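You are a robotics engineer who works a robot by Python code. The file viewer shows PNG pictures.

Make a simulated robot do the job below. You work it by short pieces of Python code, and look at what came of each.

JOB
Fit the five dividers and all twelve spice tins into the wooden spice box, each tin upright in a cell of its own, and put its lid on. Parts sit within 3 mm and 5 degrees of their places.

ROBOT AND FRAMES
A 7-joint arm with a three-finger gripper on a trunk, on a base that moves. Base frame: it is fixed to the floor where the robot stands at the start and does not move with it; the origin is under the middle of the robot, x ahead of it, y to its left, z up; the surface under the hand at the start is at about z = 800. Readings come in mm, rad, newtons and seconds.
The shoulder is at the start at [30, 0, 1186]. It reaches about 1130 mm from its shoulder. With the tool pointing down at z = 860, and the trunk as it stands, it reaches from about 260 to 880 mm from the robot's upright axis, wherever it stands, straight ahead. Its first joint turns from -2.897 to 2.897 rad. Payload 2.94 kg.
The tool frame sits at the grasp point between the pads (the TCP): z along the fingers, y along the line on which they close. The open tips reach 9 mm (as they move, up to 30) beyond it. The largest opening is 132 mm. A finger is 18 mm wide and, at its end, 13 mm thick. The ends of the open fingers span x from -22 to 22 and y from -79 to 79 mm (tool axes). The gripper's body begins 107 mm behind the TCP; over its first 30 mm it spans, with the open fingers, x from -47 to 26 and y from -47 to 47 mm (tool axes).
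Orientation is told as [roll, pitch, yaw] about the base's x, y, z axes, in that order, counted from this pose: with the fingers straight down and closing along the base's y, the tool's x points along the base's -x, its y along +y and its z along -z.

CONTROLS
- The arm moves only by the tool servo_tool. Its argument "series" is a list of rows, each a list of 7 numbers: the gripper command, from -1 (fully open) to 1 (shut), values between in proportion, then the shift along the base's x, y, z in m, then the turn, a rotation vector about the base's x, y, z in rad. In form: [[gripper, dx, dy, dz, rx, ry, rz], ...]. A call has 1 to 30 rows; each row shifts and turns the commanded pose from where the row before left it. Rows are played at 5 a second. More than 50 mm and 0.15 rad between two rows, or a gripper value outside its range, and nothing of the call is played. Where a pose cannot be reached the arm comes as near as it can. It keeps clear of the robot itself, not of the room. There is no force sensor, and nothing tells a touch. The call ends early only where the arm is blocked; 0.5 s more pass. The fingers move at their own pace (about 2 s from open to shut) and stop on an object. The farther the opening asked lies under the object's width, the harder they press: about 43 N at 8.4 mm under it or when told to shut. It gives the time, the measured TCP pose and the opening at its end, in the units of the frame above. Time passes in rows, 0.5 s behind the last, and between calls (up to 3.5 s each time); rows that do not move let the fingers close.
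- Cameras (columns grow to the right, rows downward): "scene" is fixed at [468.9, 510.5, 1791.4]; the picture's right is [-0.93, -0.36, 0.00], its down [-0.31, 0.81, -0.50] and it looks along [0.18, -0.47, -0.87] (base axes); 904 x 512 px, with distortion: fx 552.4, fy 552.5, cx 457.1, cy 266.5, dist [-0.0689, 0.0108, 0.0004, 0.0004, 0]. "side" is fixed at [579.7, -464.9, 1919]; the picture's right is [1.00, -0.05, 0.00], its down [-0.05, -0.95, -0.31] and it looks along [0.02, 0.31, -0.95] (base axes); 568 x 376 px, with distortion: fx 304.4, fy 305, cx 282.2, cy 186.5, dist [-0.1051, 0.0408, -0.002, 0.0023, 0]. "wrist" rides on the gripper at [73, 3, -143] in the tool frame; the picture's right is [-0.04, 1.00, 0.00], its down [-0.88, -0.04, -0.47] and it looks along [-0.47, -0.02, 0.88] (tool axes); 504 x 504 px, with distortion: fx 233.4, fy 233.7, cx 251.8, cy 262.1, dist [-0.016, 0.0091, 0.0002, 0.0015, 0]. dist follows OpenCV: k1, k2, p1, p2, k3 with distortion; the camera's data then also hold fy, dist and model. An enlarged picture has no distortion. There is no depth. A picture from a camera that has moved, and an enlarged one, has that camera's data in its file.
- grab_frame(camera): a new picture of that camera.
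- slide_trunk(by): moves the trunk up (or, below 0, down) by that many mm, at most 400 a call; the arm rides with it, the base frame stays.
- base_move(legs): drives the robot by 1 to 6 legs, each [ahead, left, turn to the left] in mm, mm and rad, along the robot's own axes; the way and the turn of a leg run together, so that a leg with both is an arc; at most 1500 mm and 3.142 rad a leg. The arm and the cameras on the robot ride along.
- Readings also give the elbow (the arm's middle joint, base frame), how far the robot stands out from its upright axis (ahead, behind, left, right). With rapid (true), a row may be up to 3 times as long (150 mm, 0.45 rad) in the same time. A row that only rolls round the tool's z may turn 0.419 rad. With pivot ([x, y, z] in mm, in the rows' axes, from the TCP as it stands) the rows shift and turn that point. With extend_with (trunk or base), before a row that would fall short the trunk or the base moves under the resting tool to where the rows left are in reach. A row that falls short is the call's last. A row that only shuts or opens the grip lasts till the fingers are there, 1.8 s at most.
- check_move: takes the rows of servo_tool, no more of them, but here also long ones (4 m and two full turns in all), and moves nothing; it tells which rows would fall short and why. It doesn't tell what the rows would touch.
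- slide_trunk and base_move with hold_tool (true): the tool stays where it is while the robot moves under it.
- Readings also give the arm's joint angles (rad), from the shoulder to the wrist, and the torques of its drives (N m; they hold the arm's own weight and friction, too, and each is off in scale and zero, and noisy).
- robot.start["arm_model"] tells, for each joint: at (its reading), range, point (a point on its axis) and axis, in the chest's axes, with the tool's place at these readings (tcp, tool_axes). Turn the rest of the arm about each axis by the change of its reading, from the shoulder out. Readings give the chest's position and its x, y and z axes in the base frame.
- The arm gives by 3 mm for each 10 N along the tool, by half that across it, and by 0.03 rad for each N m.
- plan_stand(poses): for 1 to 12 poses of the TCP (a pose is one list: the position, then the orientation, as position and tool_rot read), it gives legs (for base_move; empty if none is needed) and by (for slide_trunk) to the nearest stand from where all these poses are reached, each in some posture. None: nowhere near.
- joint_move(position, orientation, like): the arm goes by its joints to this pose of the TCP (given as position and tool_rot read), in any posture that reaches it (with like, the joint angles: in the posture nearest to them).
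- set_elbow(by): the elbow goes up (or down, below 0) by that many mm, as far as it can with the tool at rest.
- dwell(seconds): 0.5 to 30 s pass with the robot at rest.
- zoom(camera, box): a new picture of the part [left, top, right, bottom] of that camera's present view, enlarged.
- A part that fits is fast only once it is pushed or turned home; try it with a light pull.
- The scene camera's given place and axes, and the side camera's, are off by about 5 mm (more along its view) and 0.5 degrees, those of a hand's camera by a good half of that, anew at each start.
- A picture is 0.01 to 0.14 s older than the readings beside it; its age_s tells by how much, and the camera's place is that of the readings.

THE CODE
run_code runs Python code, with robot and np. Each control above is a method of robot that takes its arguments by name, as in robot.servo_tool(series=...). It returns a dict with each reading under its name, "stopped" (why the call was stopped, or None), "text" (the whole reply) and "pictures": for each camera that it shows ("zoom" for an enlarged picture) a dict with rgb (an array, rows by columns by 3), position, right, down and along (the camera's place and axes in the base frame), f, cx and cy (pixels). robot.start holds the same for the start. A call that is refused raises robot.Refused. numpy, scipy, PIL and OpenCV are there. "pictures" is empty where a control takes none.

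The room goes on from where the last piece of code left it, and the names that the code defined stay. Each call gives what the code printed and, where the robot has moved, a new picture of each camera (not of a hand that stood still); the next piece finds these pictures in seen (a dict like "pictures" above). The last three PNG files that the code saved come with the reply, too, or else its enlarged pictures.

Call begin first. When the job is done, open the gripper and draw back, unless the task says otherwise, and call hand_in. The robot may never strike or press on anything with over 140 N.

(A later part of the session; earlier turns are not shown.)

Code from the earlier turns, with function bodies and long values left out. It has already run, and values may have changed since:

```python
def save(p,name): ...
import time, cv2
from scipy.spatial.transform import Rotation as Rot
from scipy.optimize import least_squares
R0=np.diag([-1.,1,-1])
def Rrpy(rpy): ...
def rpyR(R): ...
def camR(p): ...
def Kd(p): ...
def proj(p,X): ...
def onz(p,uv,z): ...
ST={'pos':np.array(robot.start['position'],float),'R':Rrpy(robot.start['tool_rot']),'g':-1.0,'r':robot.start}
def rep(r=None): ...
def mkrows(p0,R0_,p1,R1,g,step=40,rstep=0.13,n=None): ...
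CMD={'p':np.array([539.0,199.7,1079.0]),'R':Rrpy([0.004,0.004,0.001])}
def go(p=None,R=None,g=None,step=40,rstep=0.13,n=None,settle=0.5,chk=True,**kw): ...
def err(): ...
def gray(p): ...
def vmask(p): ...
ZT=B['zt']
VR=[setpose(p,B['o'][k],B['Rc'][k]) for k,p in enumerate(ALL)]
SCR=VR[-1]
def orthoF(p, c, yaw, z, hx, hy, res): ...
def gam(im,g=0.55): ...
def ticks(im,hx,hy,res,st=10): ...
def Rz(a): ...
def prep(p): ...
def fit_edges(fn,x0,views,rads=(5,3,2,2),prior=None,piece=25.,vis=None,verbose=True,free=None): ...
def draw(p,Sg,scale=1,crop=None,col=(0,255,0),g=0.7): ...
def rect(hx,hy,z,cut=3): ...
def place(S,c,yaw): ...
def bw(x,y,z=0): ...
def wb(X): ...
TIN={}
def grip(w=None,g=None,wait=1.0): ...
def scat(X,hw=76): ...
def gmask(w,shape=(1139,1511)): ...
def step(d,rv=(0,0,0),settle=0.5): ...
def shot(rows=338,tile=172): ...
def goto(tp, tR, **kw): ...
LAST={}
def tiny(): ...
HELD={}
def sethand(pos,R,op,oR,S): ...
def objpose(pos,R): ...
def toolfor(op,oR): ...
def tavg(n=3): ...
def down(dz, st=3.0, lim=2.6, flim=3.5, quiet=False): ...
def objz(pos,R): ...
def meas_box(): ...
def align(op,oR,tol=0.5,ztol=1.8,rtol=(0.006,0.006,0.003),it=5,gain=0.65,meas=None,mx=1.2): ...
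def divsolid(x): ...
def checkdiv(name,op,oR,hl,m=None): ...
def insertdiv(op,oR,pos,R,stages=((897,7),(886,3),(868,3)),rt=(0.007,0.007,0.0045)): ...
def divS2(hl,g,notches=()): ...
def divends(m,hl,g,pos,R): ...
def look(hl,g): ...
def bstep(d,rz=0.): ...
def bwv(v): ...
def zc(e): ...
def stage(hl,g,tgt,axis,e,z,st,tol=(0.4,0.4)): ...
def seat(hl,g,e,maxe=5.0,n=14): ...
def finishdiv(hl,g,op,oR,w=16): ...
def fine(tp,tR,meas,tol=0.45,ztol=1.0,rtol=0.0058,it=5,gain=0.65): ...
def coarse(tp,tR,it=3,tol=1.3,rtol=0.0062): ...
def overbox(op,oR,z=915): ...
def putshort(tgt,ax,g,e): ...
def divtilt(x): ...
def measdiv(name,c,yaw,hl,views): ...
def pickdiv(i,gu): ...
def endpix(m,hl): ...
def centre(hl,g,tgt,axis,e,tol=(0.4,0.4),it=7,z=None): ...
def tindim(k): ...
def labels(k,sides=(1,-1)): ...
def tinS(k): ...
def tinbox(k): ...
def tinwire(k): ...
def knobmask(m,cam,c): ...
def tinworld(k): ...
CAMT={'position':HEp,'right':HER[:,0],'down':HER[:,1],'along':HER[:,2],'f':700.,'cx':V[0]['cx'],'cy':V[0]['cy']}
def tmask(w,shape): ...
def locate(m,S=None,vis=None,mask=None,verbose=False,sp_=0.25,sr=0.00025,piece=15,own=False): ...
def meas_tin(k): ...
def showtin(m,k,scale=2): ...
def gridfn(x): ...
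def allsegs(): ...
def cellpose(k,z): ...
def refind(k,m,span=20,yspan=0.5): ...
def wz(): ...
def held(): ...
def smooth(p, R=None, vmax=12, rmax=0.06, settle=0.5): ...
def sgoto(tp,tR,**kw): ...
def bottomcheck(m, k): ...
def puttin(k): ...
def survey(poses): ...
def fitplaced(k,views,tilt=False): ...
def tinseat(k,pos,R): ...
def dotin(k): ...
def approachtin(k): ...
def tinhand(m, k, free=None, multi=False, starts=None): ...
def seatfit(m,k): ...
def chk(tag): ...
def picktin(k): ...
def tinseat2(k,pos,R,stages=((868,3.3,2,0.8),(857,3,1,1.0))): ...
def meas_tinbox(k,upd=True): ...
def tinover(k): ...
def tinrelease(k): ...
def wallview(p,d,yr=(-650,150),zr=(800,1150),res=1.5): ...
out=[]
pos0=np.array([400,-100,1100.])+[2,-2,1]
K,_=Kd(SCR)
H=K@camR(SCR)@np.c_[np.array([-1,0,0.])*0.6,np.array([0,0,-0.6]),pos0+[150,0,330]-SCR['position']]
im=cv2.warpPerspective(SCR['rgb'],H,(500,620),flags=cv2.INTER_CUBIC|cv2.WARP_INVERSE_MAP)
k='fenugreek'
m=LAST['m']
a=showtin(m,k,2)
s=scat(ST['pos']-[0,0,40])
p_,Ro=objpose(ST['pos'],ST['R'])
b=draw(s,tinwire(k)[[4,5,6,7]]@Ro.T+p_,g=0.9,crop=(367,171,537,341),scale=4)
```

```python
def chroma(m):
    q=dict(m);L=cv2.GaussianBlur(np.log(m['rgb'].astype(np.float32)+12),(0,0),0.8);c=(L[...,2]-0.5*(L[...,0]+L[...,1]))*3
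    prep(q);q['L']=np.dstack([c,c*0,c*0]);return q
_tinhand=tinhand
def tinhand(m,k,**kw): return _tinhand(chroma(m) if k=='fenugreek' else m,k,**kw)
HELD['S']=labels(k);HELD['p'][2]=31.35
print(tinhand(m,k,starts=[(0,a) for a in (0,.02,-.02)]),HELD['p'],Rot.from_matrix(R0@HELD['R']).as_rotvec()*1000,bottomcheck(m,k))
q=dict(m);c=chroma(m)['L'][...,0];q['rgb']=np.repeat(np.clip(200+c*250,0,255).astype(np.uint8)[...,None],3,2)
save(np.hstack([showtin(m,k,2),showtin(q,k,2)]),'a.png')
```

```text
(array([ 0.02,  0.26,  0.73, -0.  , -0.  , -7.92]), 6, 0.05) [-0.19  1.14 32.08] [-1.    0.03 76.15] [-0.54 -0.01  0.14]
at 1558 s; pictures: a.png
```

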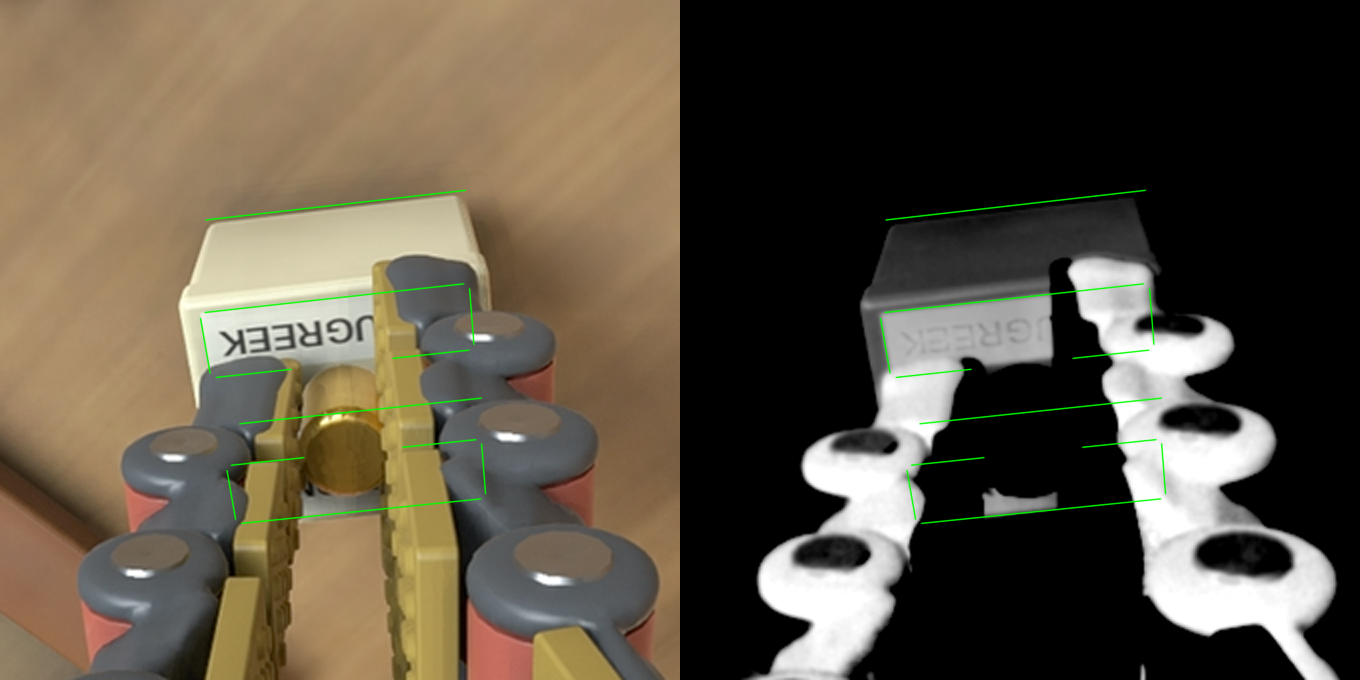

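```python
p_,Ro=objpose(ST['pos'],ST['R']);down(p_[2]-839.2+0.3,st=2,quiet=True);m=shot(300,152);tinhand(m,k);p_,Ro=objpose(ST['pos'],ST['R']);print(p_,err())
grip(19);TIN[k]['x'][:3]=[p_[0],p_[1],np.arctan2(Ro[1,0],Ro[0,0])*100]
go(CMD['p']+[0,0,2],Rz(0.076)@CMD['R'],rstep=0.03);grip(28)
def meas_tin(k):
    def f():
        m=shot();LAST['m']=m;c,Rr=tinworld(k);q=chroma(m) if k=='fenugreek' else m
        out=locate(q,labels(k)@Rr.T+c,mask=knobmask(m,m,c)*tmask(m['w'],m['valid'].shape),sp_=0.4,sr=0.0004,piece=5,own=True)
        m.update({a:q[a] for a in('true','loc','position','right','down','along')});return out
    return f
def tinS(k): return labels(k)
picktin(k);save(showtin(LAST['m'],k,1.5),'a.png')
```

```text
[ 765.48 -310.47  838.02] [ 6.91 -2.19  6.54  2.39  1.81  3.73]
   err [-0.79 -0.77 -1.58] [ 1.5  1.3 -1.5]
   err [-0.92  0.83  1.36] [ 1.5  1.3 -1.4]
   err [ 0.27 -0.35  1.13] [ 1.5  1.3 -1.5]
   at grip [0.28 0.21 0.67] (8, 0.19990496482647607)
closed 12.2 12.2 [ -2.94 -10.2 ] (8, 0.13) [-0.21  1.14 27.39] bottom [-0.3  -0.14 -0.51]
at 1591 s; pictures: scene, wrist, side, a.png
```

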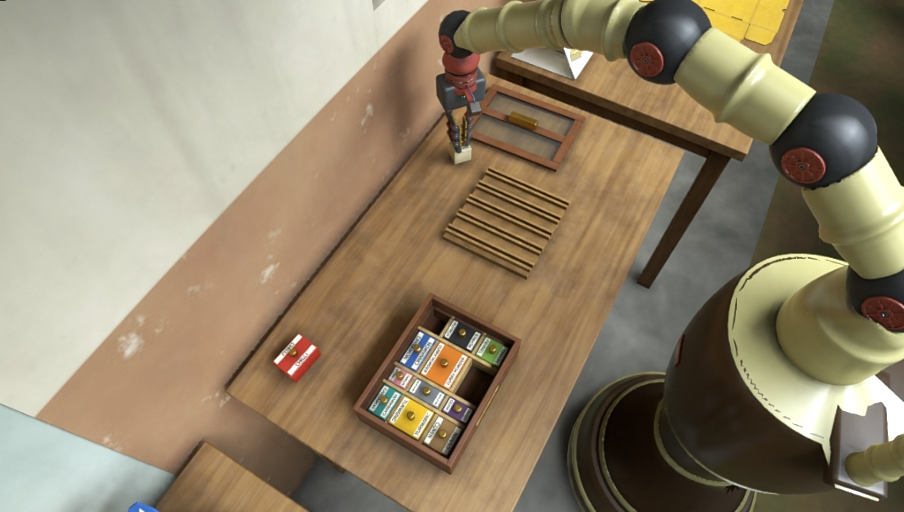

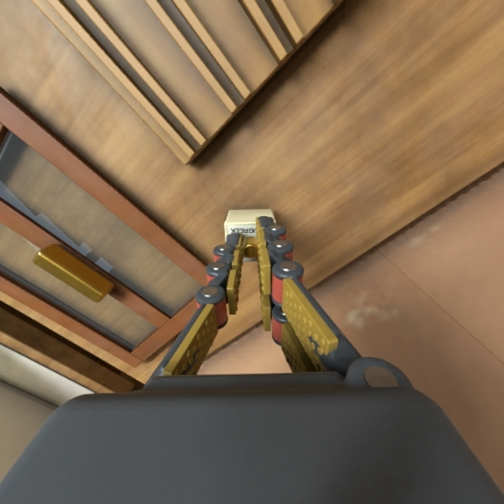

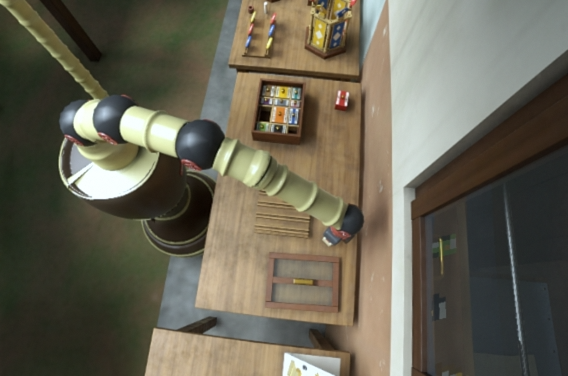

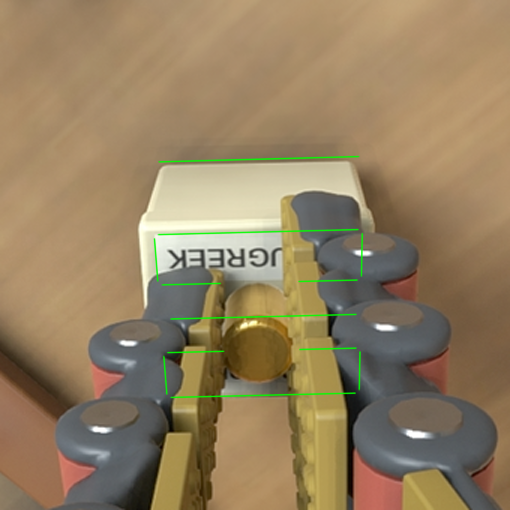

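```python
down(ST['pos'][2]-870.0,st=2,quiet=True);print(ST['pos'],err());grip(19);go(CMD['p']+[0,0,22],step=6);grip(28)
m=shot();q=chroma(m);q['M']=tmask(28,m['valid'].shape)*m['valid'];S=labels(k);x0=TIN[k]['x'][:3].copy()
x=fit_edges(lambda x:S@Rz(x[2]/100).T+[x[0],x[1],839.2],x0,[q],rads=(10,6,3,1.5),piece=5);print(x-x0);TIN[k]['x'][:3]=x
def lastapproach(k,zt=870.55):
    c,Rr=tinworld(k);tR=Rr@R0;gp=c+Rr@[-0.2,-0.9,0];gp[2]=872.3
    goto(gp,tR,step=7);pos,R=fine(gp,tR,meas_tin(k),tol=0.6,ztol=1.3,gain=0.6);gp[2]=zt
    for i in range(8):
        d=gp-pos;lat=np.abs(d@Rr)[:2]
        if pos[2]<zt+0.65 and lat[0]<0.5 and lat[1]<1.0: break
        step((d[0]*0.55,d[1]*0.55,np.clip(d[2]*0.7,-1.2,1)));pos,R=meas_tin(k)()
    print('   at grip',(gp-pos)@Rr,pos[2]);return pos,R
def closetin(k,pos,R):
    sethand(pos,R,*tinworld(k),tinS(k));HELD['hull']=tinbox(k)
    grip(17);w=grip(g=1);held()
    go(CMD['p']+[0,0,7],step=1.0);m=shot(300,152);LAST['m']=m;d=seatfit(m,k)
    print('closed',w,ST['r']['width'],d[0][[2,5]],d[1:],HELD['p'],'bottom',bottomcheck(m,k));held()
closetin(k,*lastapproach(k));save(showtin(LAST['m'],k,1.5),'a.png')
```

```text
[ 763.  -311.3  869.9] [ 6.35 -4.13  6.89  0.75  0.66  1.47]
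n 13 med|r| 0.28 >1.5px 0.0
[-1.39  0.51 -2.36]
   err [ 0.59 -0.57 -0.37] [ 1.   3.5 -8. ]
   err [-0.31 -0.45 -0.36] [-1.9  2.3  1. ]
   at grip [ 0.01  0.06 -0.62] 871.1691396748733
closed 11.0 11.0 [-0.61 26.32] (6, 0.07) [-0.21  1.13 31.36] bottom [-0.58 -0.04  0.1 ]
at 1614 s; pictures: scene, wrist, side, a.png
```

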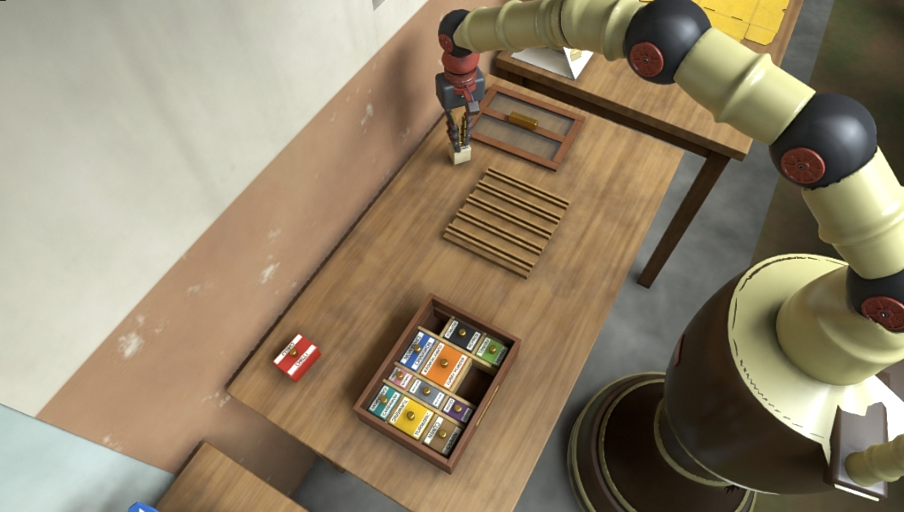

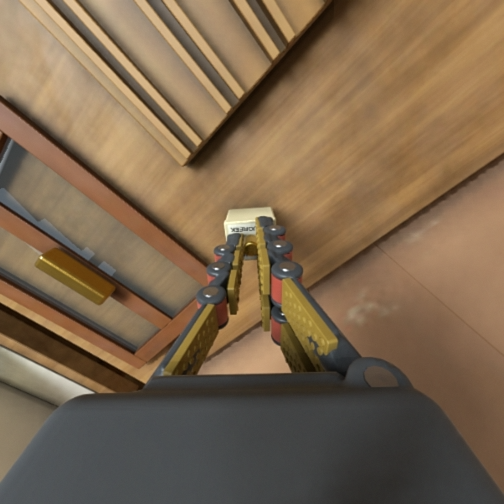

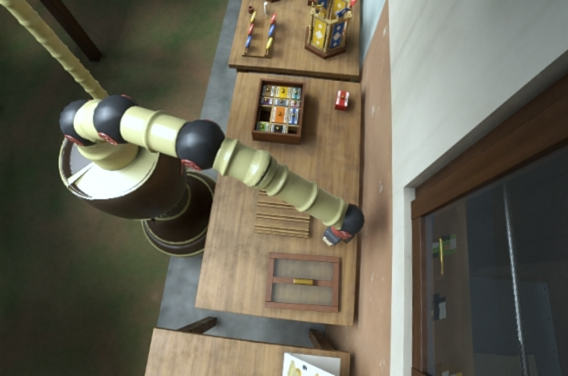

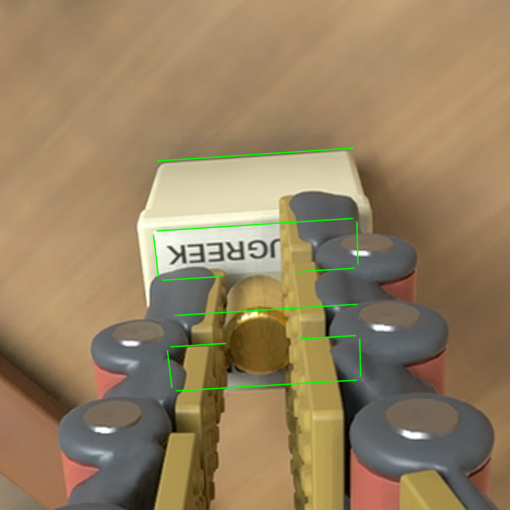

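```python
def tinover(k):
    LAST['hold']=True;CMD['p']=ST['pos'].copy()
    sgoto([ST['pos'][0],ST['pos'][1],964],CMD['R'],vmax=9);chk('lifted')
    op,oR=cellpose(k,935);tp,tR=toolfor(op,oR);sgoto(tp,tR,vmax=15);held()
    op[2]=931;pos,R,d=align(op,oR,tol=1.5,ztol=6,rtol=(0.009,0.009,0.010),meas=meas_tinbox(k),mx=3.5,gain=0.85)
    assert down(objz(pos,R)-891,st=13,lim=3.5,quiet=True)
    op[2]=891;return align(op,oR,tol=0.5,ztol=1.9,rtol=(0.008,0.008,0.008),meas=meas_tinbox(k),it=7)
_fitplaced=fitplaced
def fitplaced(k,views,tilt=False): return _fitplaced(k,[chroma(v) for v in views] if k=='fenugreek' else views,tilt)
LAST['pic']=None
try: print(puttin(k))
finally: save(LAST['pic'] if LAST['pic'] is not None else gam(LAST['m']['rgb'][450:910,500:1020],0.7),'a.png')
```

```text
Traceback (most recent call last):
  File "code94", line 4, in tinover
    sgoto([ST['pos'][0],ST['pos'][1],964],CMD['R'],vmax=9);chk('lifted')
    ~~~~~^^^^^^^^^^^^^^^^^^^^^^^^^^^^^^^^^^^^^^^^^^^^^^^^^
  File "code71", line 28, in sgoto
    def sgoto(tp,tR,**kw): smooth(np.array(tp,float)-np.clip(ST['pos']-CMD['p'],-8,8),tR,**kw)
                           ~~~~~~^^^^^^^^^^^^^^^^^^^^^^^^^^^^^^^^^^^^^^^^^^^^^^^^^^^^^^^^^^^^^
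  File "code71", line 26, in smooth
    if LAST.get('hold'): held()
                         ~~~~^^
  File "code71", line 3, in held
    if ST['r']['width']<9: raise RuntimeError('nothing in the hand')
                           ^^^^^^^^^^^^^^^^^^^^^^^^^^^^^^^^^^^^^^^^^
RuntimeError: nothing in the hand
at 1617 s; pictures: scene, wrist, side, a.png
```

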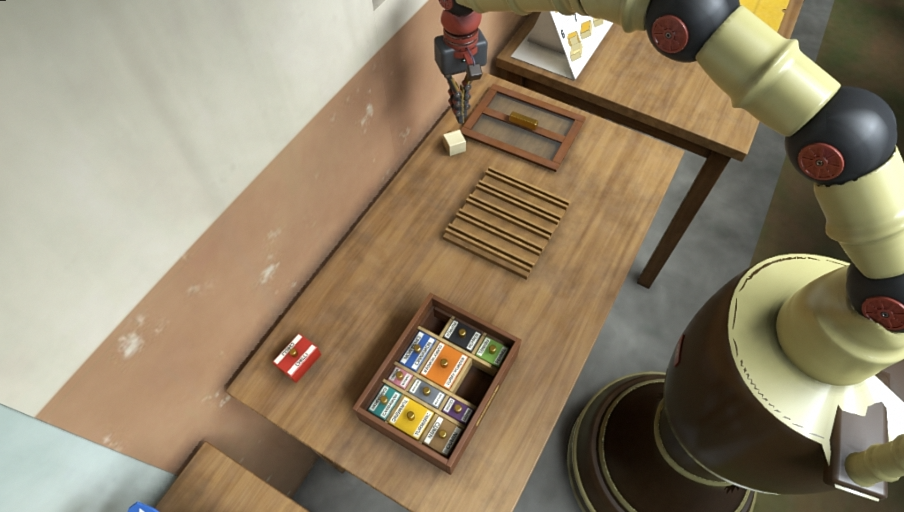

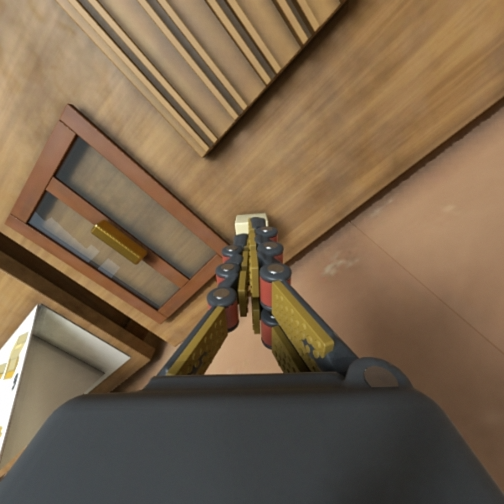

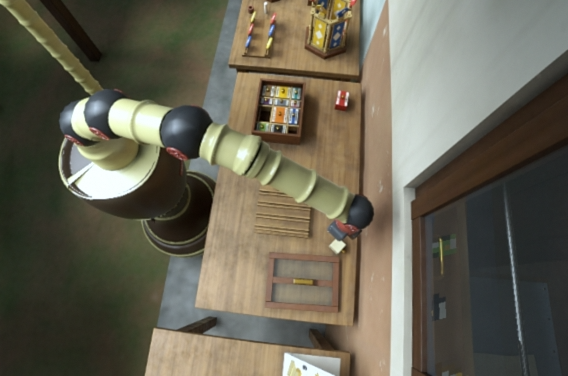

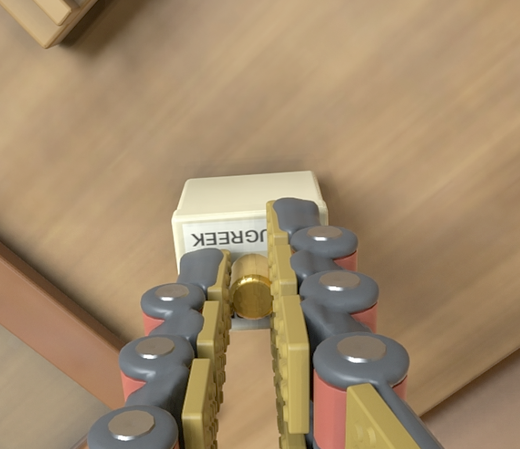

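```python
LAST['hold']=False;print(ST['pos'],CMD['p'],ST['r']['width']);CMD['p']=ST['pos'].copy()
grip(80);m1=shot();s=scat([785,-335,820]);save(s,'b.png')
goto([770,-330,960],-0.2);m2=shot()
save(np.hstack([ticks(orthoF(mm,[785,-335],0,ZT+35.2,60,60,0.2),60,60,0.2) for mm in (m1,m2)]),'a.png');SF=s
```

```text
[ 763.  -310.7  963.9] [ 762.7 -308.7  964. ] 0.0
at 1622 s; pictures: scene, wrist, side, b.png, a.png
```

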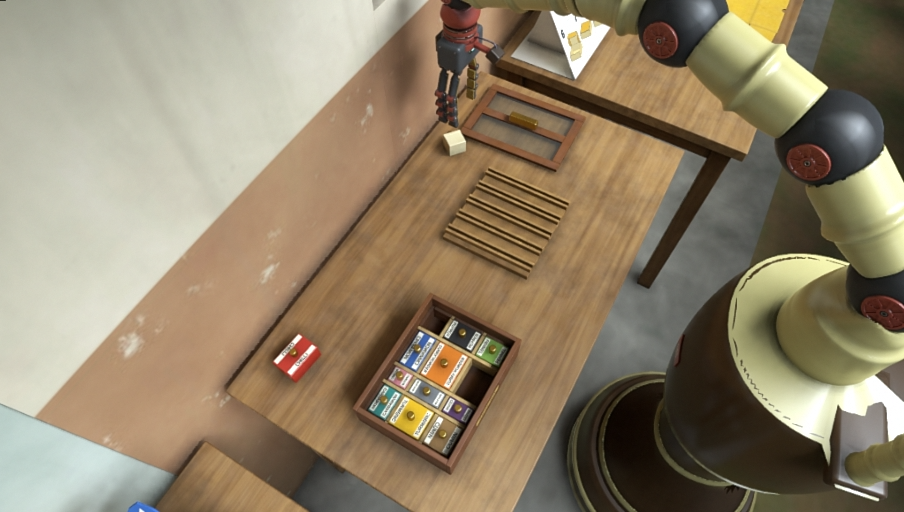

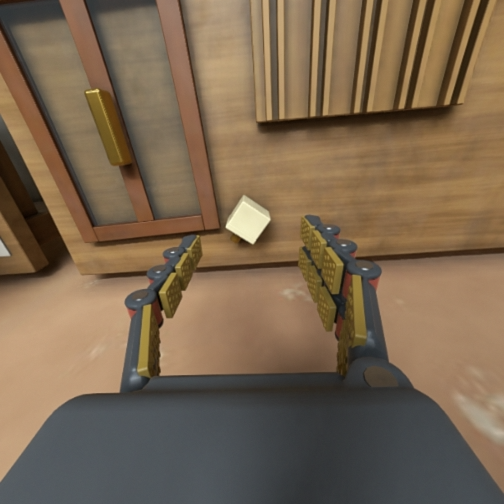

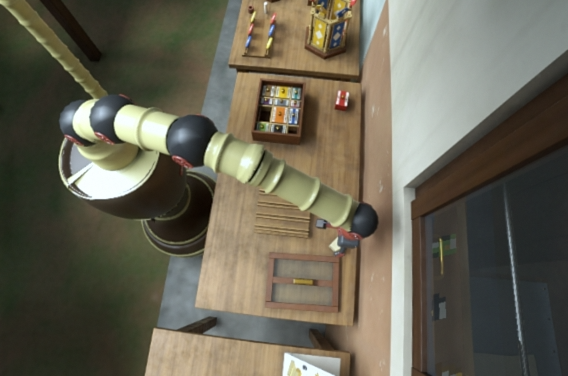

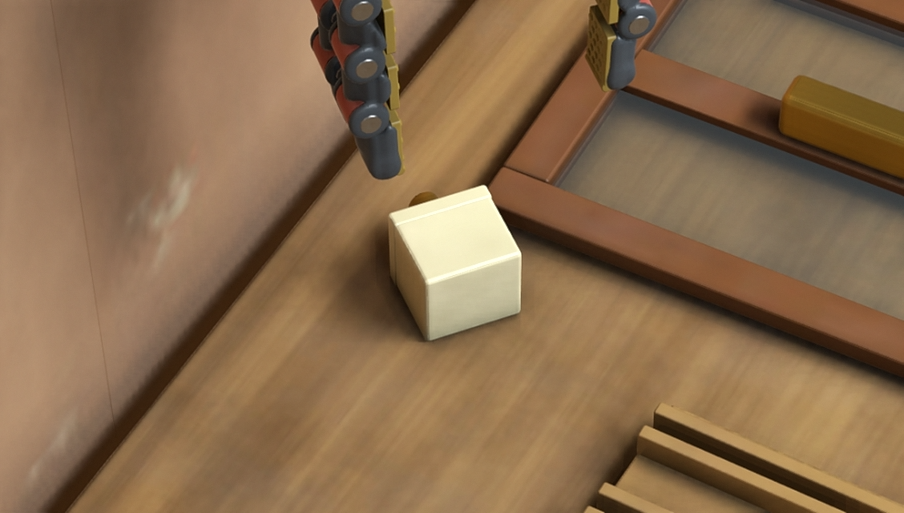

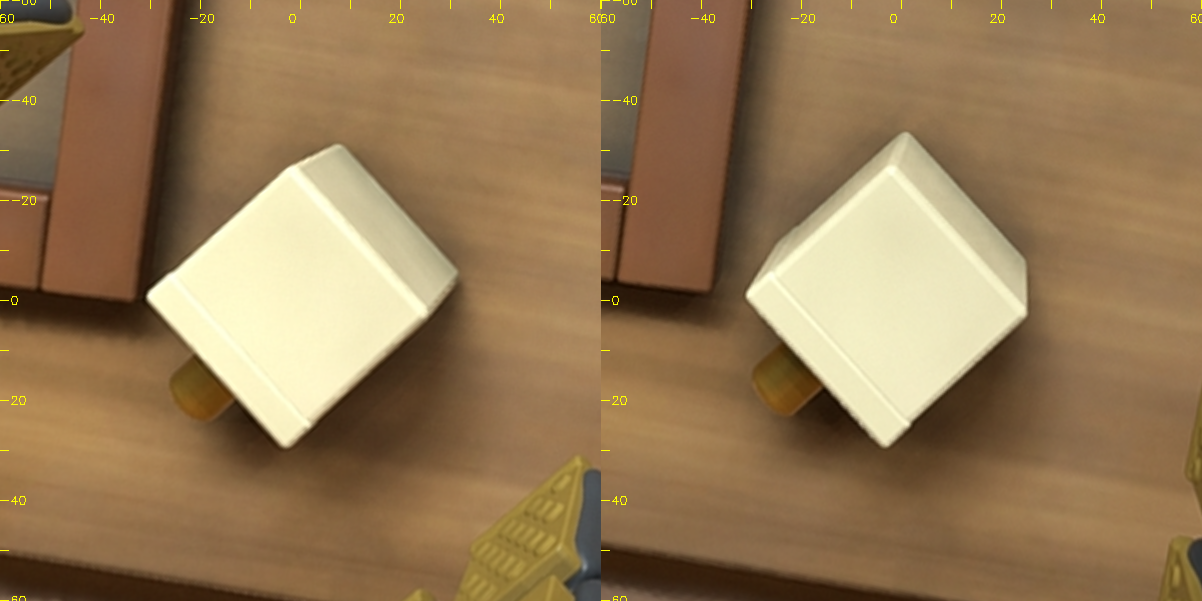

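```python
def sidefn(x): return place(rect(19.6,20.2,ZT+34.6,3),x[:2],x[2]/100)
for mm in (m1,m2): mm['mask']=mm['valid'].astype(np.uint8)*gmask(80,mm['valid'].shape)
xs=fit_edges(sidefn,[786.1,-337.4,-82.4],[m1,m2],rads=(4,3,2),piece=8);print(xs)
grip(58);yw=xs[2]/100;gp=np.r_[xs[:2],885];tR=goto([gp[0],gp[1],930],yw);goto(gp,yw,step=15);print(coarse(gp,tR))
def meas_side():
    m=shot();LAST['m']=m;return locate(m,sidefn(xs),sp_=0.4,sr=0.0004,piece=8)
pos,R=fine(gp,tR,meas_side,tol=1.2,ztol=2.5)
assert down(pos[2]-848,st=8,lim=3.2)
gp[2]=848;pos,R=fine(gp,tR,meas_side,tol=1.2,ztol=1.5,it=2)
save(draw(LAST['m'],sidefn(xs),g=0.9,crop=(500,480,1000,900)),'a.png');save(scat([785,-335,830])['rgb'][80:440,250:680],'b.png')
```

```text
n 24 med|r| 0.5 >1.5px 0.33
[ 785.54 -337.67  -83.29]
(array([ 0.14,  0.93, -0.3 ]), array([ 0.,  0., -0.]))
   err [0.04 1.96 6.08] [ 2.1  0.6 -2.9]
   err [0.38 0.81 4.42] [ 2.1  0.6 -2.9]
   err [0.44 0.44 3.61] [ 2.1  0.6 -2.9]
   err [-0.79  0.68  1.85] [ 2.1  0.6 -2.9]
   down 881.9(-0.1,-0.3) 876.0(1.1,-0.3) 868.6(0.7,-0.0) 860.6(-0.3,-0.3) 855.2(1.4,-0.2)
   err [ 0.47 -0.44 -2.05] [ 2.1  0.6 -2.9]
   err [ 0.41 -0.34 -0.39] [ 2.1  0.6 -3. ]
at 1640 s; pictures: scene, wrist, side, a.png, b.png
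```

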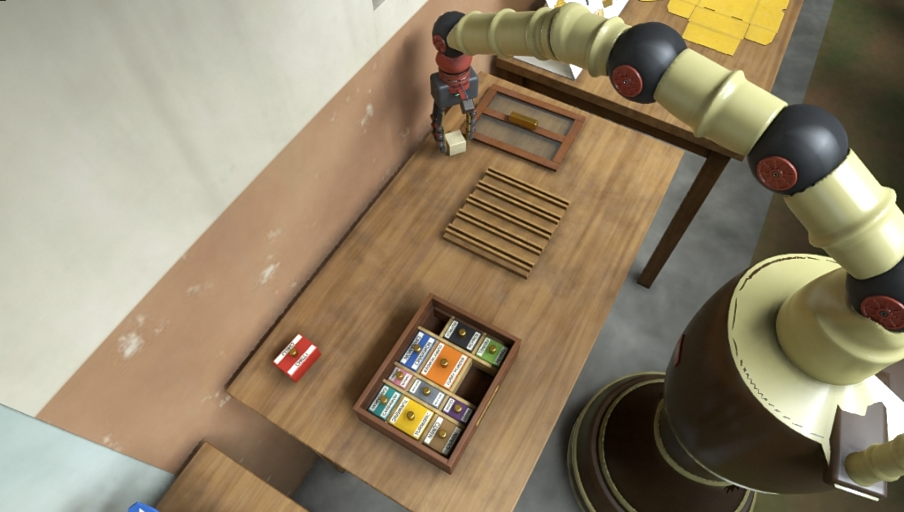

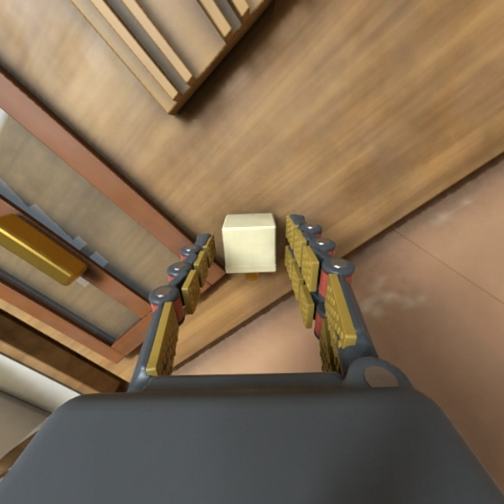

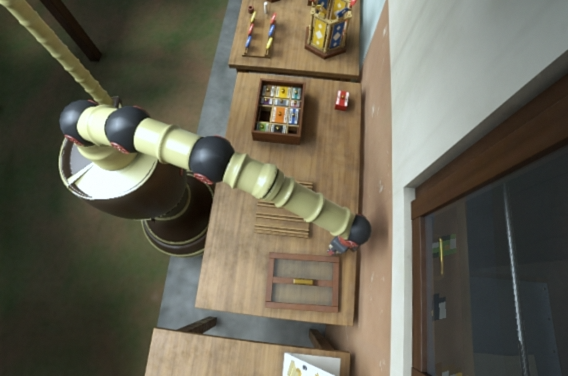

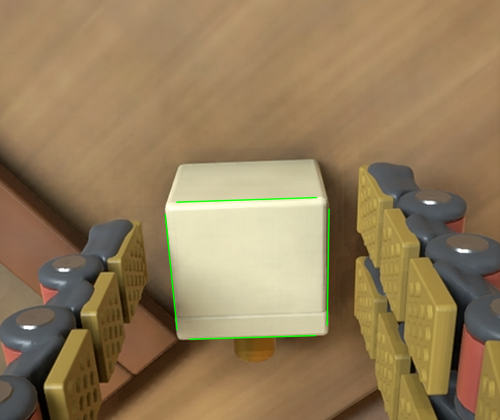

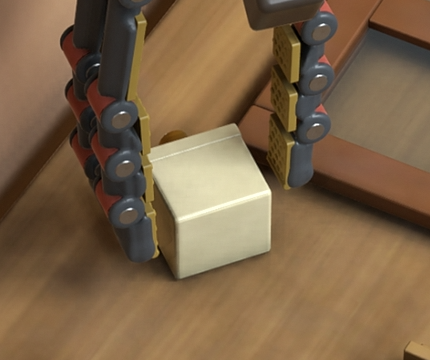

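```python
import inspect
print(ST['pos'], rpyR(ST['R']), ST['g'])
print(CMD)
```

```text
[ 785.8 -335.   852.7] [-0.   -0.   -0.83] 0.12121212121212122
{'p': array([ 785.67, -336.64,  853.  ]), 'R': array([[-0.67,  0.74,  0.  ],
       [ 0.74,  0.67,  0.  ],
       [ 0.  ,  0.  , -1.  ]])}
at 1640 s; pictures: none, as the robot has not moved
```

```python
print(xs)
print(TIN['fenugreek'],TIN['chilli'])
r=robot.grab_frame(camera='wrist')
from PIL import Image
Image.fromarray(r['pictures']['wrist']['rgb']).resize((1008,1008),Image.LANCZOS).save('a.png')
```

```text
[ 785.54 -337.67  -83.29]
{'x': array([ 764.09, -309.96,  -86.81,   17.96,   20.96,   15.64,    7.34,   18.07,  838.99]), 'cell': (2, 0)} {'x': array([874.37, 266.57, -26.72,  22.28,  35.62,  22.29,  12.66,  33.31, 839.16]), 'cell': (0, 1)}
at 1640 s; pictures: a.png
```

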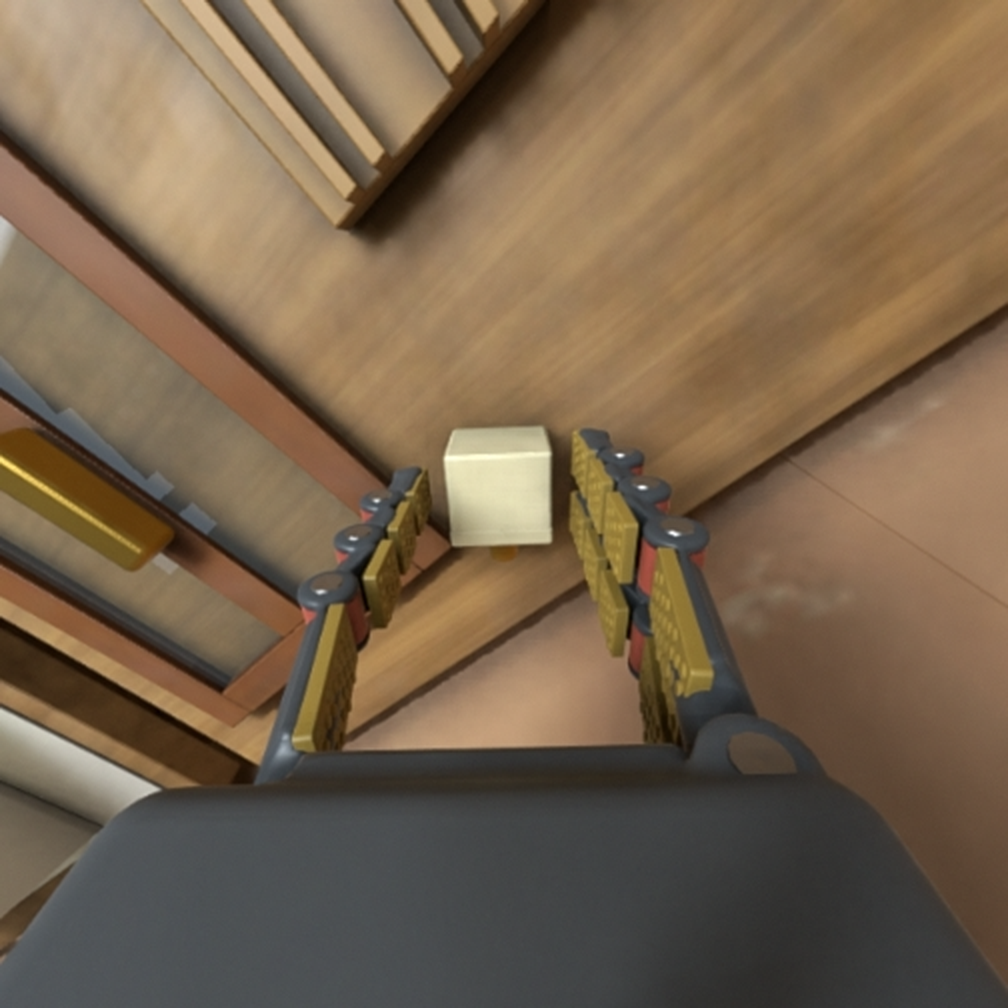

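```python
print(down(4,st=2))
rep()
print(grip(46)); print(grip(33)); rep()
go(CMD['p']+[0,0,8],step=1.5)
rep()
r=robot.grab_frame(camera='wrist')
a=np.array(Image.fromarray(r['pictures']['wrist']['rgb']).resize((1008,1008),Image.LANCZOS))[250:800,200:800]
save(a,'a.png')
```

```text
down 850.9(0.2,-0.4) 848.7(0.0,-0.3)
True
t 1642.9 pos [785.5, -334.9, 848.7] rot [-0.001, -0.002, -0.83] w 57.6 stop None q [0.417, 1.162, 0.222, 0.668, -0.002, 1.08, 0.414] tau [0.43, -44.81, -27.68, -12.31, -0.05, 0.02, -0.1]
45.5
41.4
t 1647.9 pos [785.5, -334.5, 849.3] rot [-0.004, 0.002, -0.83] w 41.4 stop None q [0.419, 1.175, 0.215, 0.656, -0.002, 1.093, 0.414] tau [0.75, -44.32, -27.12, -12.51, -0.05, -0.04, -0.08]
t 1650.0 pos [785.8, -336.1, 855.4] rot [-0.004, 0.004, -0.83] w 41.4 stop None q [0.419, 1.168, 0.211, 0.658, -0.002, 1.101, 0.412] tau [0.57, -45.04, -28.14, -12.29, 0.01, 0.04, -0.09]
at 1650 s; pictures: scene, wrist, side, a.png
```

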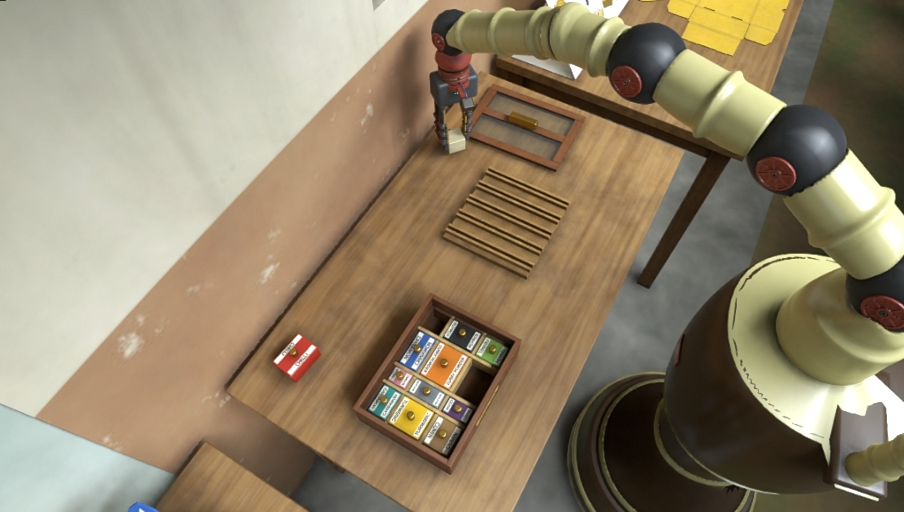

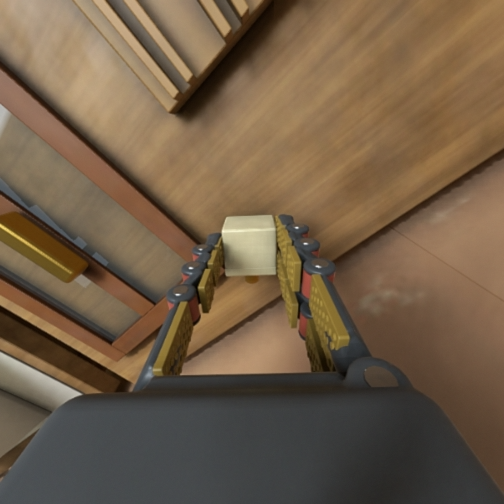

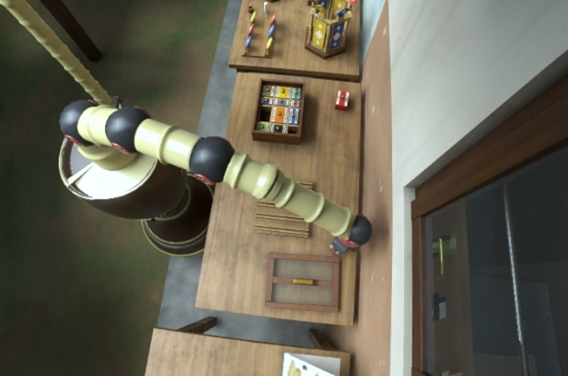

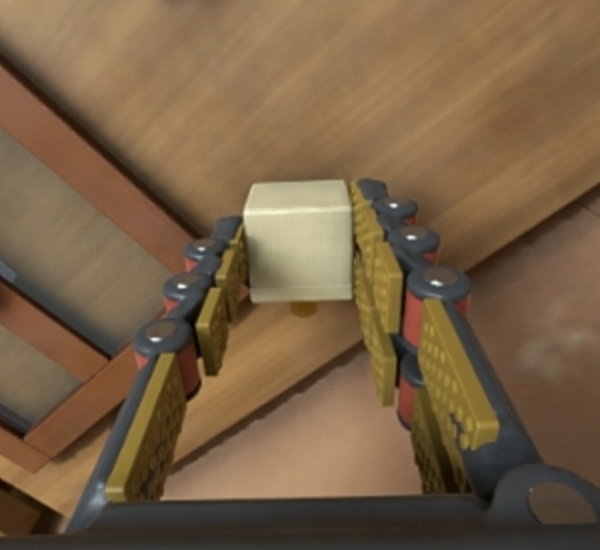

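```python
def wv(crop=(250,800,200,800)):
    r=robot.grab_frame(camera='wrist')
    return np.array(Image.fromarray(r['pictures']['wrist']['rgb']).resize((1008,1008),Image.LANCZOS))[crop[0]:crop[1],crop[2]:crop[3]]
smooth(CMD['p']+[0,0,33],vmax=5);rep()
assert ST['r']['width']>39
smooth([430,-170,CMD['p'][2]],Rrpy([0,0,-1.947]),vmax=14);rep()
save(wv(),'a.png')
```

```text
t 1652.7 pos [784.2, -336.2, 888.2] rot [-0.004, 0.004, -0.83] w 41.4 stop None q [0.421, 1.117, 0.208, 0.684, -0.002, 1.131, 0.41] tau [-0.13, -45.33, -27.94, -12.44, -0.05, -0.02, -0.02]
t 1662.2 pos [429.5, -169.4, 891.6] rot [0.0, -0.001, -1.939] w 41.4 stop None q [0.401, 0.126, 0.75, 1.85, 0.0, 0.412, 1.536] tau [0.08, -22.75, -20.01, -6.87, -0.03, -0.07, -0.19]
at 1662 s; pictures: scene, wrist, side, a.png
```

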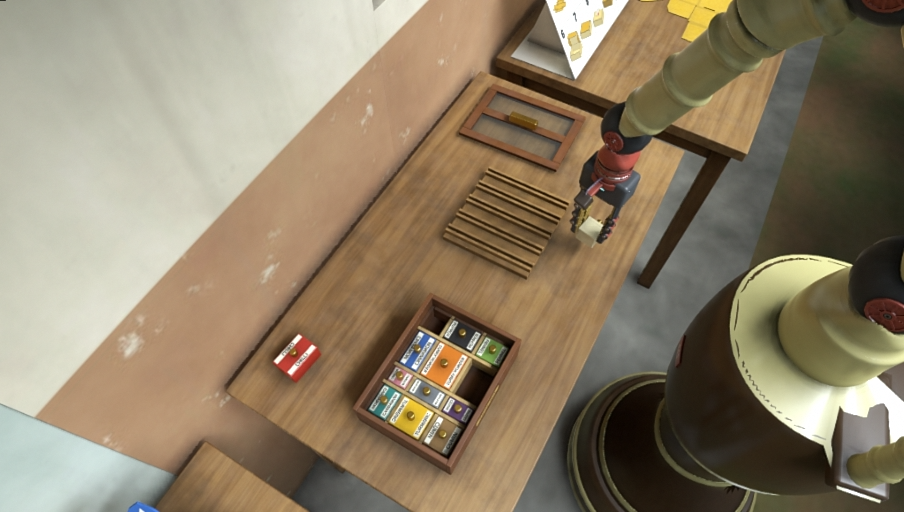

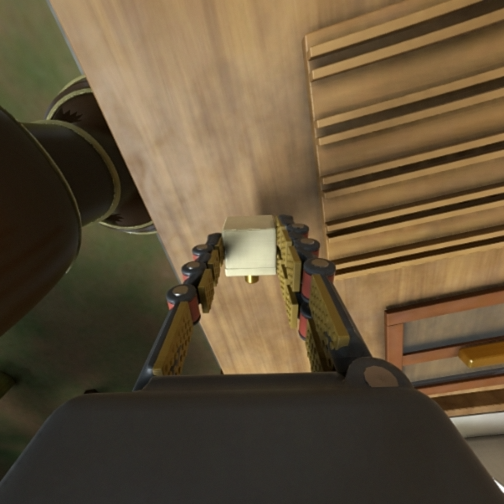

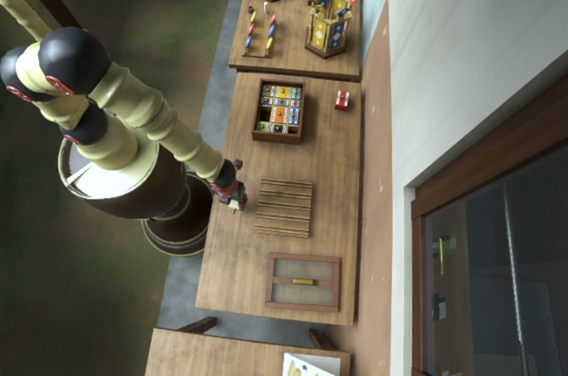

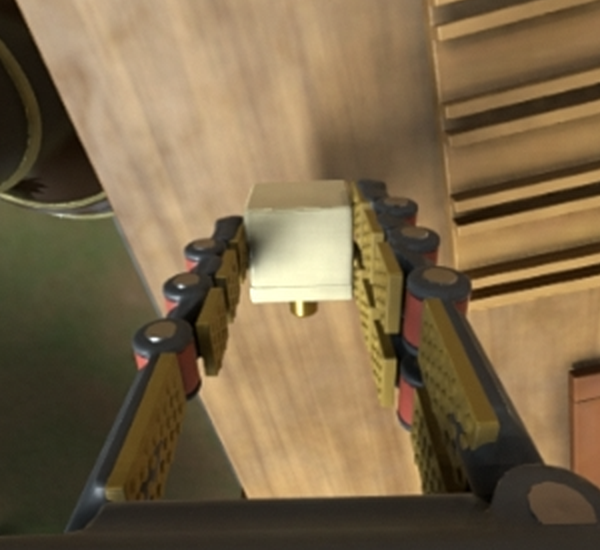

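```python
m=shot();LAST['m']=m
save(gam(m['rgb'][500:1000,500:1020],0.8),'a.png')
```

```text
at 1662 s; pictures: a.png
```

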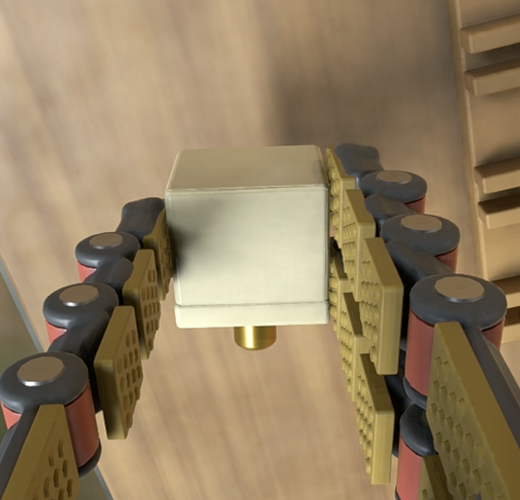

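```python
# corners in crop: bottom-face far edge (180,150),(318,146); top/bottom edge (166,190),(327,185); lid edge (175,326),(330,323)
pts=np.array([(180,150),(318,146),(166,190),(327,185),(175,326),(330,323)],float)+500
def cornersT(x):
    c=x[:3];Rr=Rot.from_rotvec([0,x[3],0]).as_matrix()
    L=np.array([(20.1,-20,17.3),(20.1,20,17.3),(19.6,-20.2,-17.5),(19.6,20.2,-17.5),(-20.1,-20.5,-17.5),(-20.1,20.5,-17.5)])
    return L@Rr.T+c
s=least_squares(lambda x:(proj(CAMT,cornersT(x))-pts).ravel(),[0,0,32,0]);print(s.x,np.round(s.fun,1))
psi=-1.947;kd=np.array([np.cos(psi),np.sin(psi),0]);ax=np.cross(kd,[0,0,1.])  # + rotation takes knob up
Rv=Rrpy([0,0,psi])
R1=Rot.from_rotvec(-ax*np.pi/4).as_matrix()@Rv;R2=Rot.from_rotvec(ax*np.pi/4).as_matrix()@Rv
print(kd,R1[:,2],R1[:,0],R2[:,2],R2[:,0])
c=np.array([430,-170,816.8])
for Rr,cc in((R1,c),(R2,c+[0,0,2.3])):
    p=cc-Rr[:,2]*34
    print(p,robot.check_move(series=mkrows(CMD['p'],CMD['R'],p,Rr,0,n=10))['text'])
tiny()
```

```text
[-3.78  0.15 33.67 -0.04] [-0.1  0.1 -1.7 -1.  -0.4 -0.3  0.9 -1.2  3.2  2.2 -2.1  0.3]
[-0.37 -0.93  0.  ] [ 0.26  0.66 -0.71] [0.26 0.66 0.71] [-0.26 -0.66 -0.71] [ 0.26  0.66 -0.71]
[ 421.17 -192.36  840.84] every row is in reach
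[ 438.83 -147.64  843.14] every row is in reach
at 1662 s; pictures: scene, wrist, side, z.png
```

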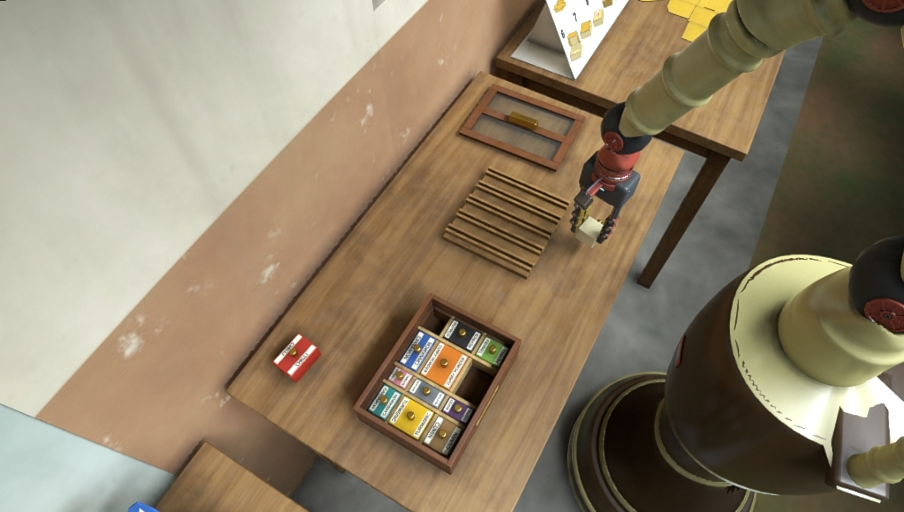

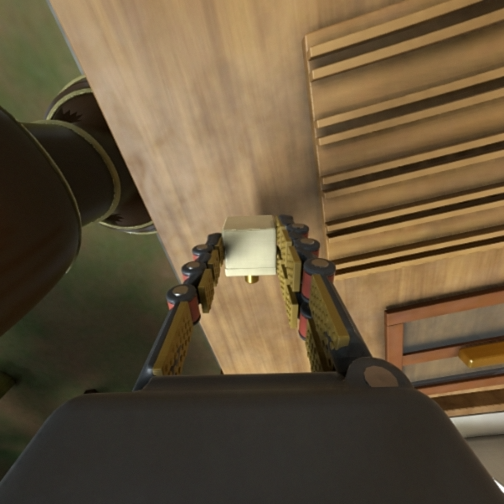

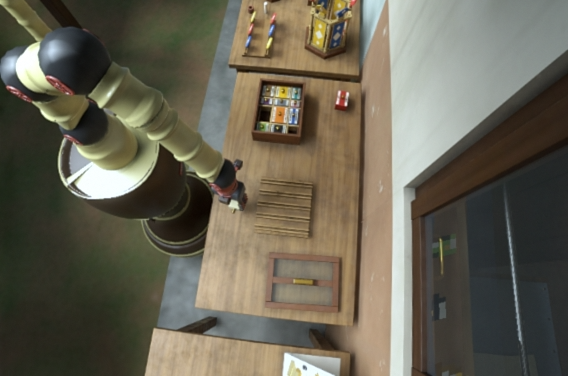

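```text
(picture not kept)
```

```python
sgoto([430,-170,858],Rv,vmax=6)
ok=down(ST['pos'][2]-848.8,st=1.5,lim=1.8,flim=2.5);rep()
CT=ST['pos']+ST['R']@[-3.8,0.15,33];print(CT)
grip(60)
smooth(CMD['p']+[0,0,22],vmax=6)
m=shot();LAST['m']=m
xs=np.array([CT[0],CT[1],rpyR(ST['R'])[2]*100])
a=draw(m,sidefn(xs),crop=(500,450,1020,950))
save(a,'a.png')
```

```text
down 855.1(-0.9,-0.3) 853.3(-1.2,0.0) 853.9(0.8,-0.0) 851.4(-0.3,-0.0) 850.0(-0.2,0.3) 849.6(0.8,0.2)
t 1671.6 pos [428.8, -168.8, 849.6] rot [-0.002, 0.001, -1.939] w 41.4 stop None q [0.405, 0.199, 0.792, 1.813, 0.002, 0.335, 1.532] tau [0.34, -23.12, -20.24, -6.1, -0.08, -0.07, -0.11]
[ 427.52 -172.34  816.6 ]
at 1676 s; pictures: scene, wrist, side, a.png
```

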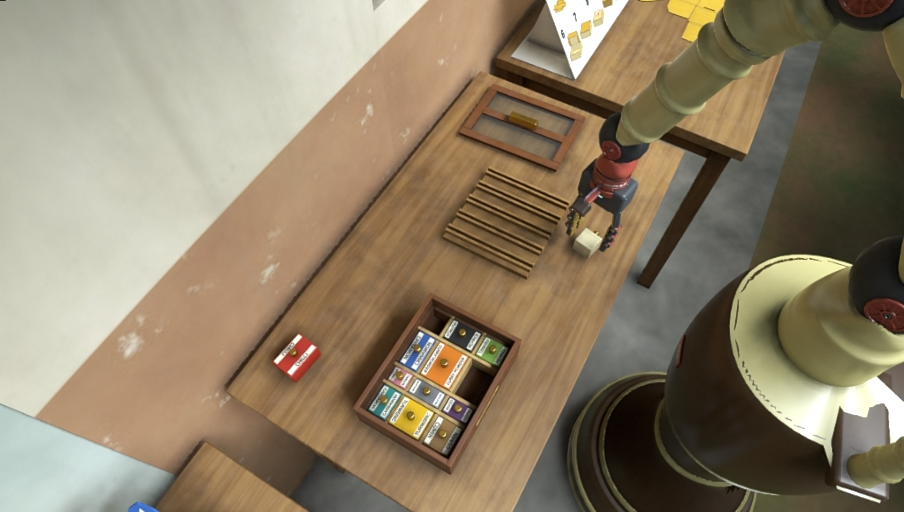

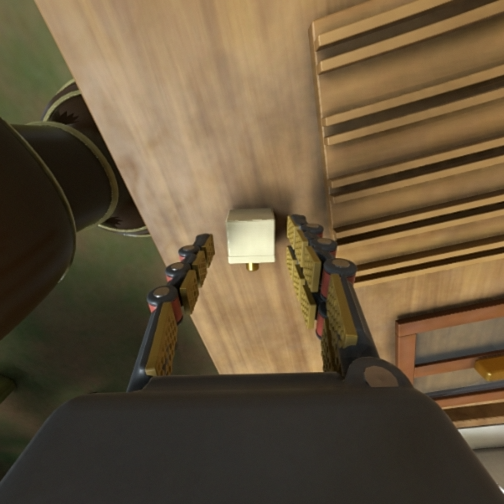

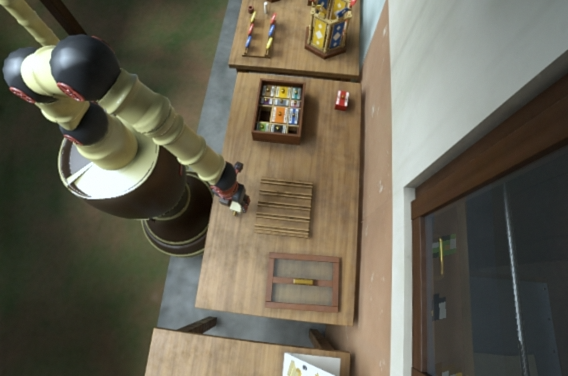

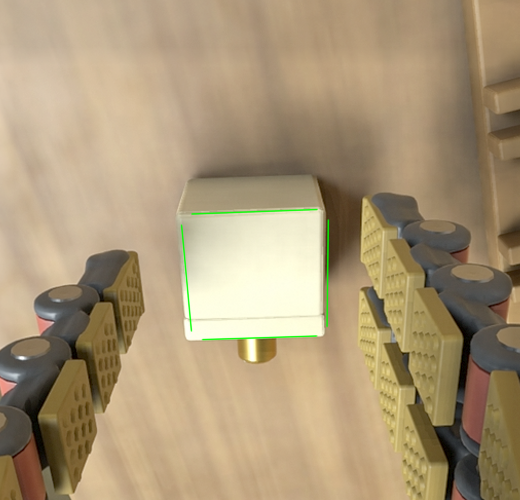

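```python
CT=np.array([426.7,-172.0,816.75]);psi=-1.939
kd=np.array([np.cos(psi),np.sin(psi),0]);ax=np.cross(kd,[0,0,1.]);Rv=Rrpy([0,0,psi])
R1=Rot.from_rotvec(-ax*np.pi/4).as_matrix()@Rv;R2=Rot.from_rotvec(ax*np.pi/4).as_matrix()@Rv
sgoto(CT-R1[:,2]*60+[0,0,6],R1,vmax=8);print(coarse(CT-R1[:,2]*55,R1));rep()
def lyingS(c,psi):
    S=np.array(rect(20.1,20.6,17.7,2)+[((s*20.1,t*20.6,-15),(s*20.1,t*20.6,15)) for s in(1,-1) for t in(1,-1)]+[((20.1,-18,-17.7),(20.1,18,-17.7))],float)
    return S@Rz(psi).T+c
m=shot();LAST['m']=m
save(draw(m,lyingS(CT,psi),crop=(500,450,1020,950)),'a.png')
```

```text
(array([ 0.  ,  0.02, -0.06]), array([-0.01,  0.  , -0.  ]))
t 1683.9 pos [412.7, -208.3, 855.7] rot [0.0, 0.792, -1.934] w 59.6 stop None q [0.89, 0.384, 0.908, 1.489, 0.817, 1.009, 0.365] tau [0.66, -27.43, -20.25, -5.16, 0.5, 1.9, -0.2]
at 1684 s; pictures: scene, wrist, side, a.png
```

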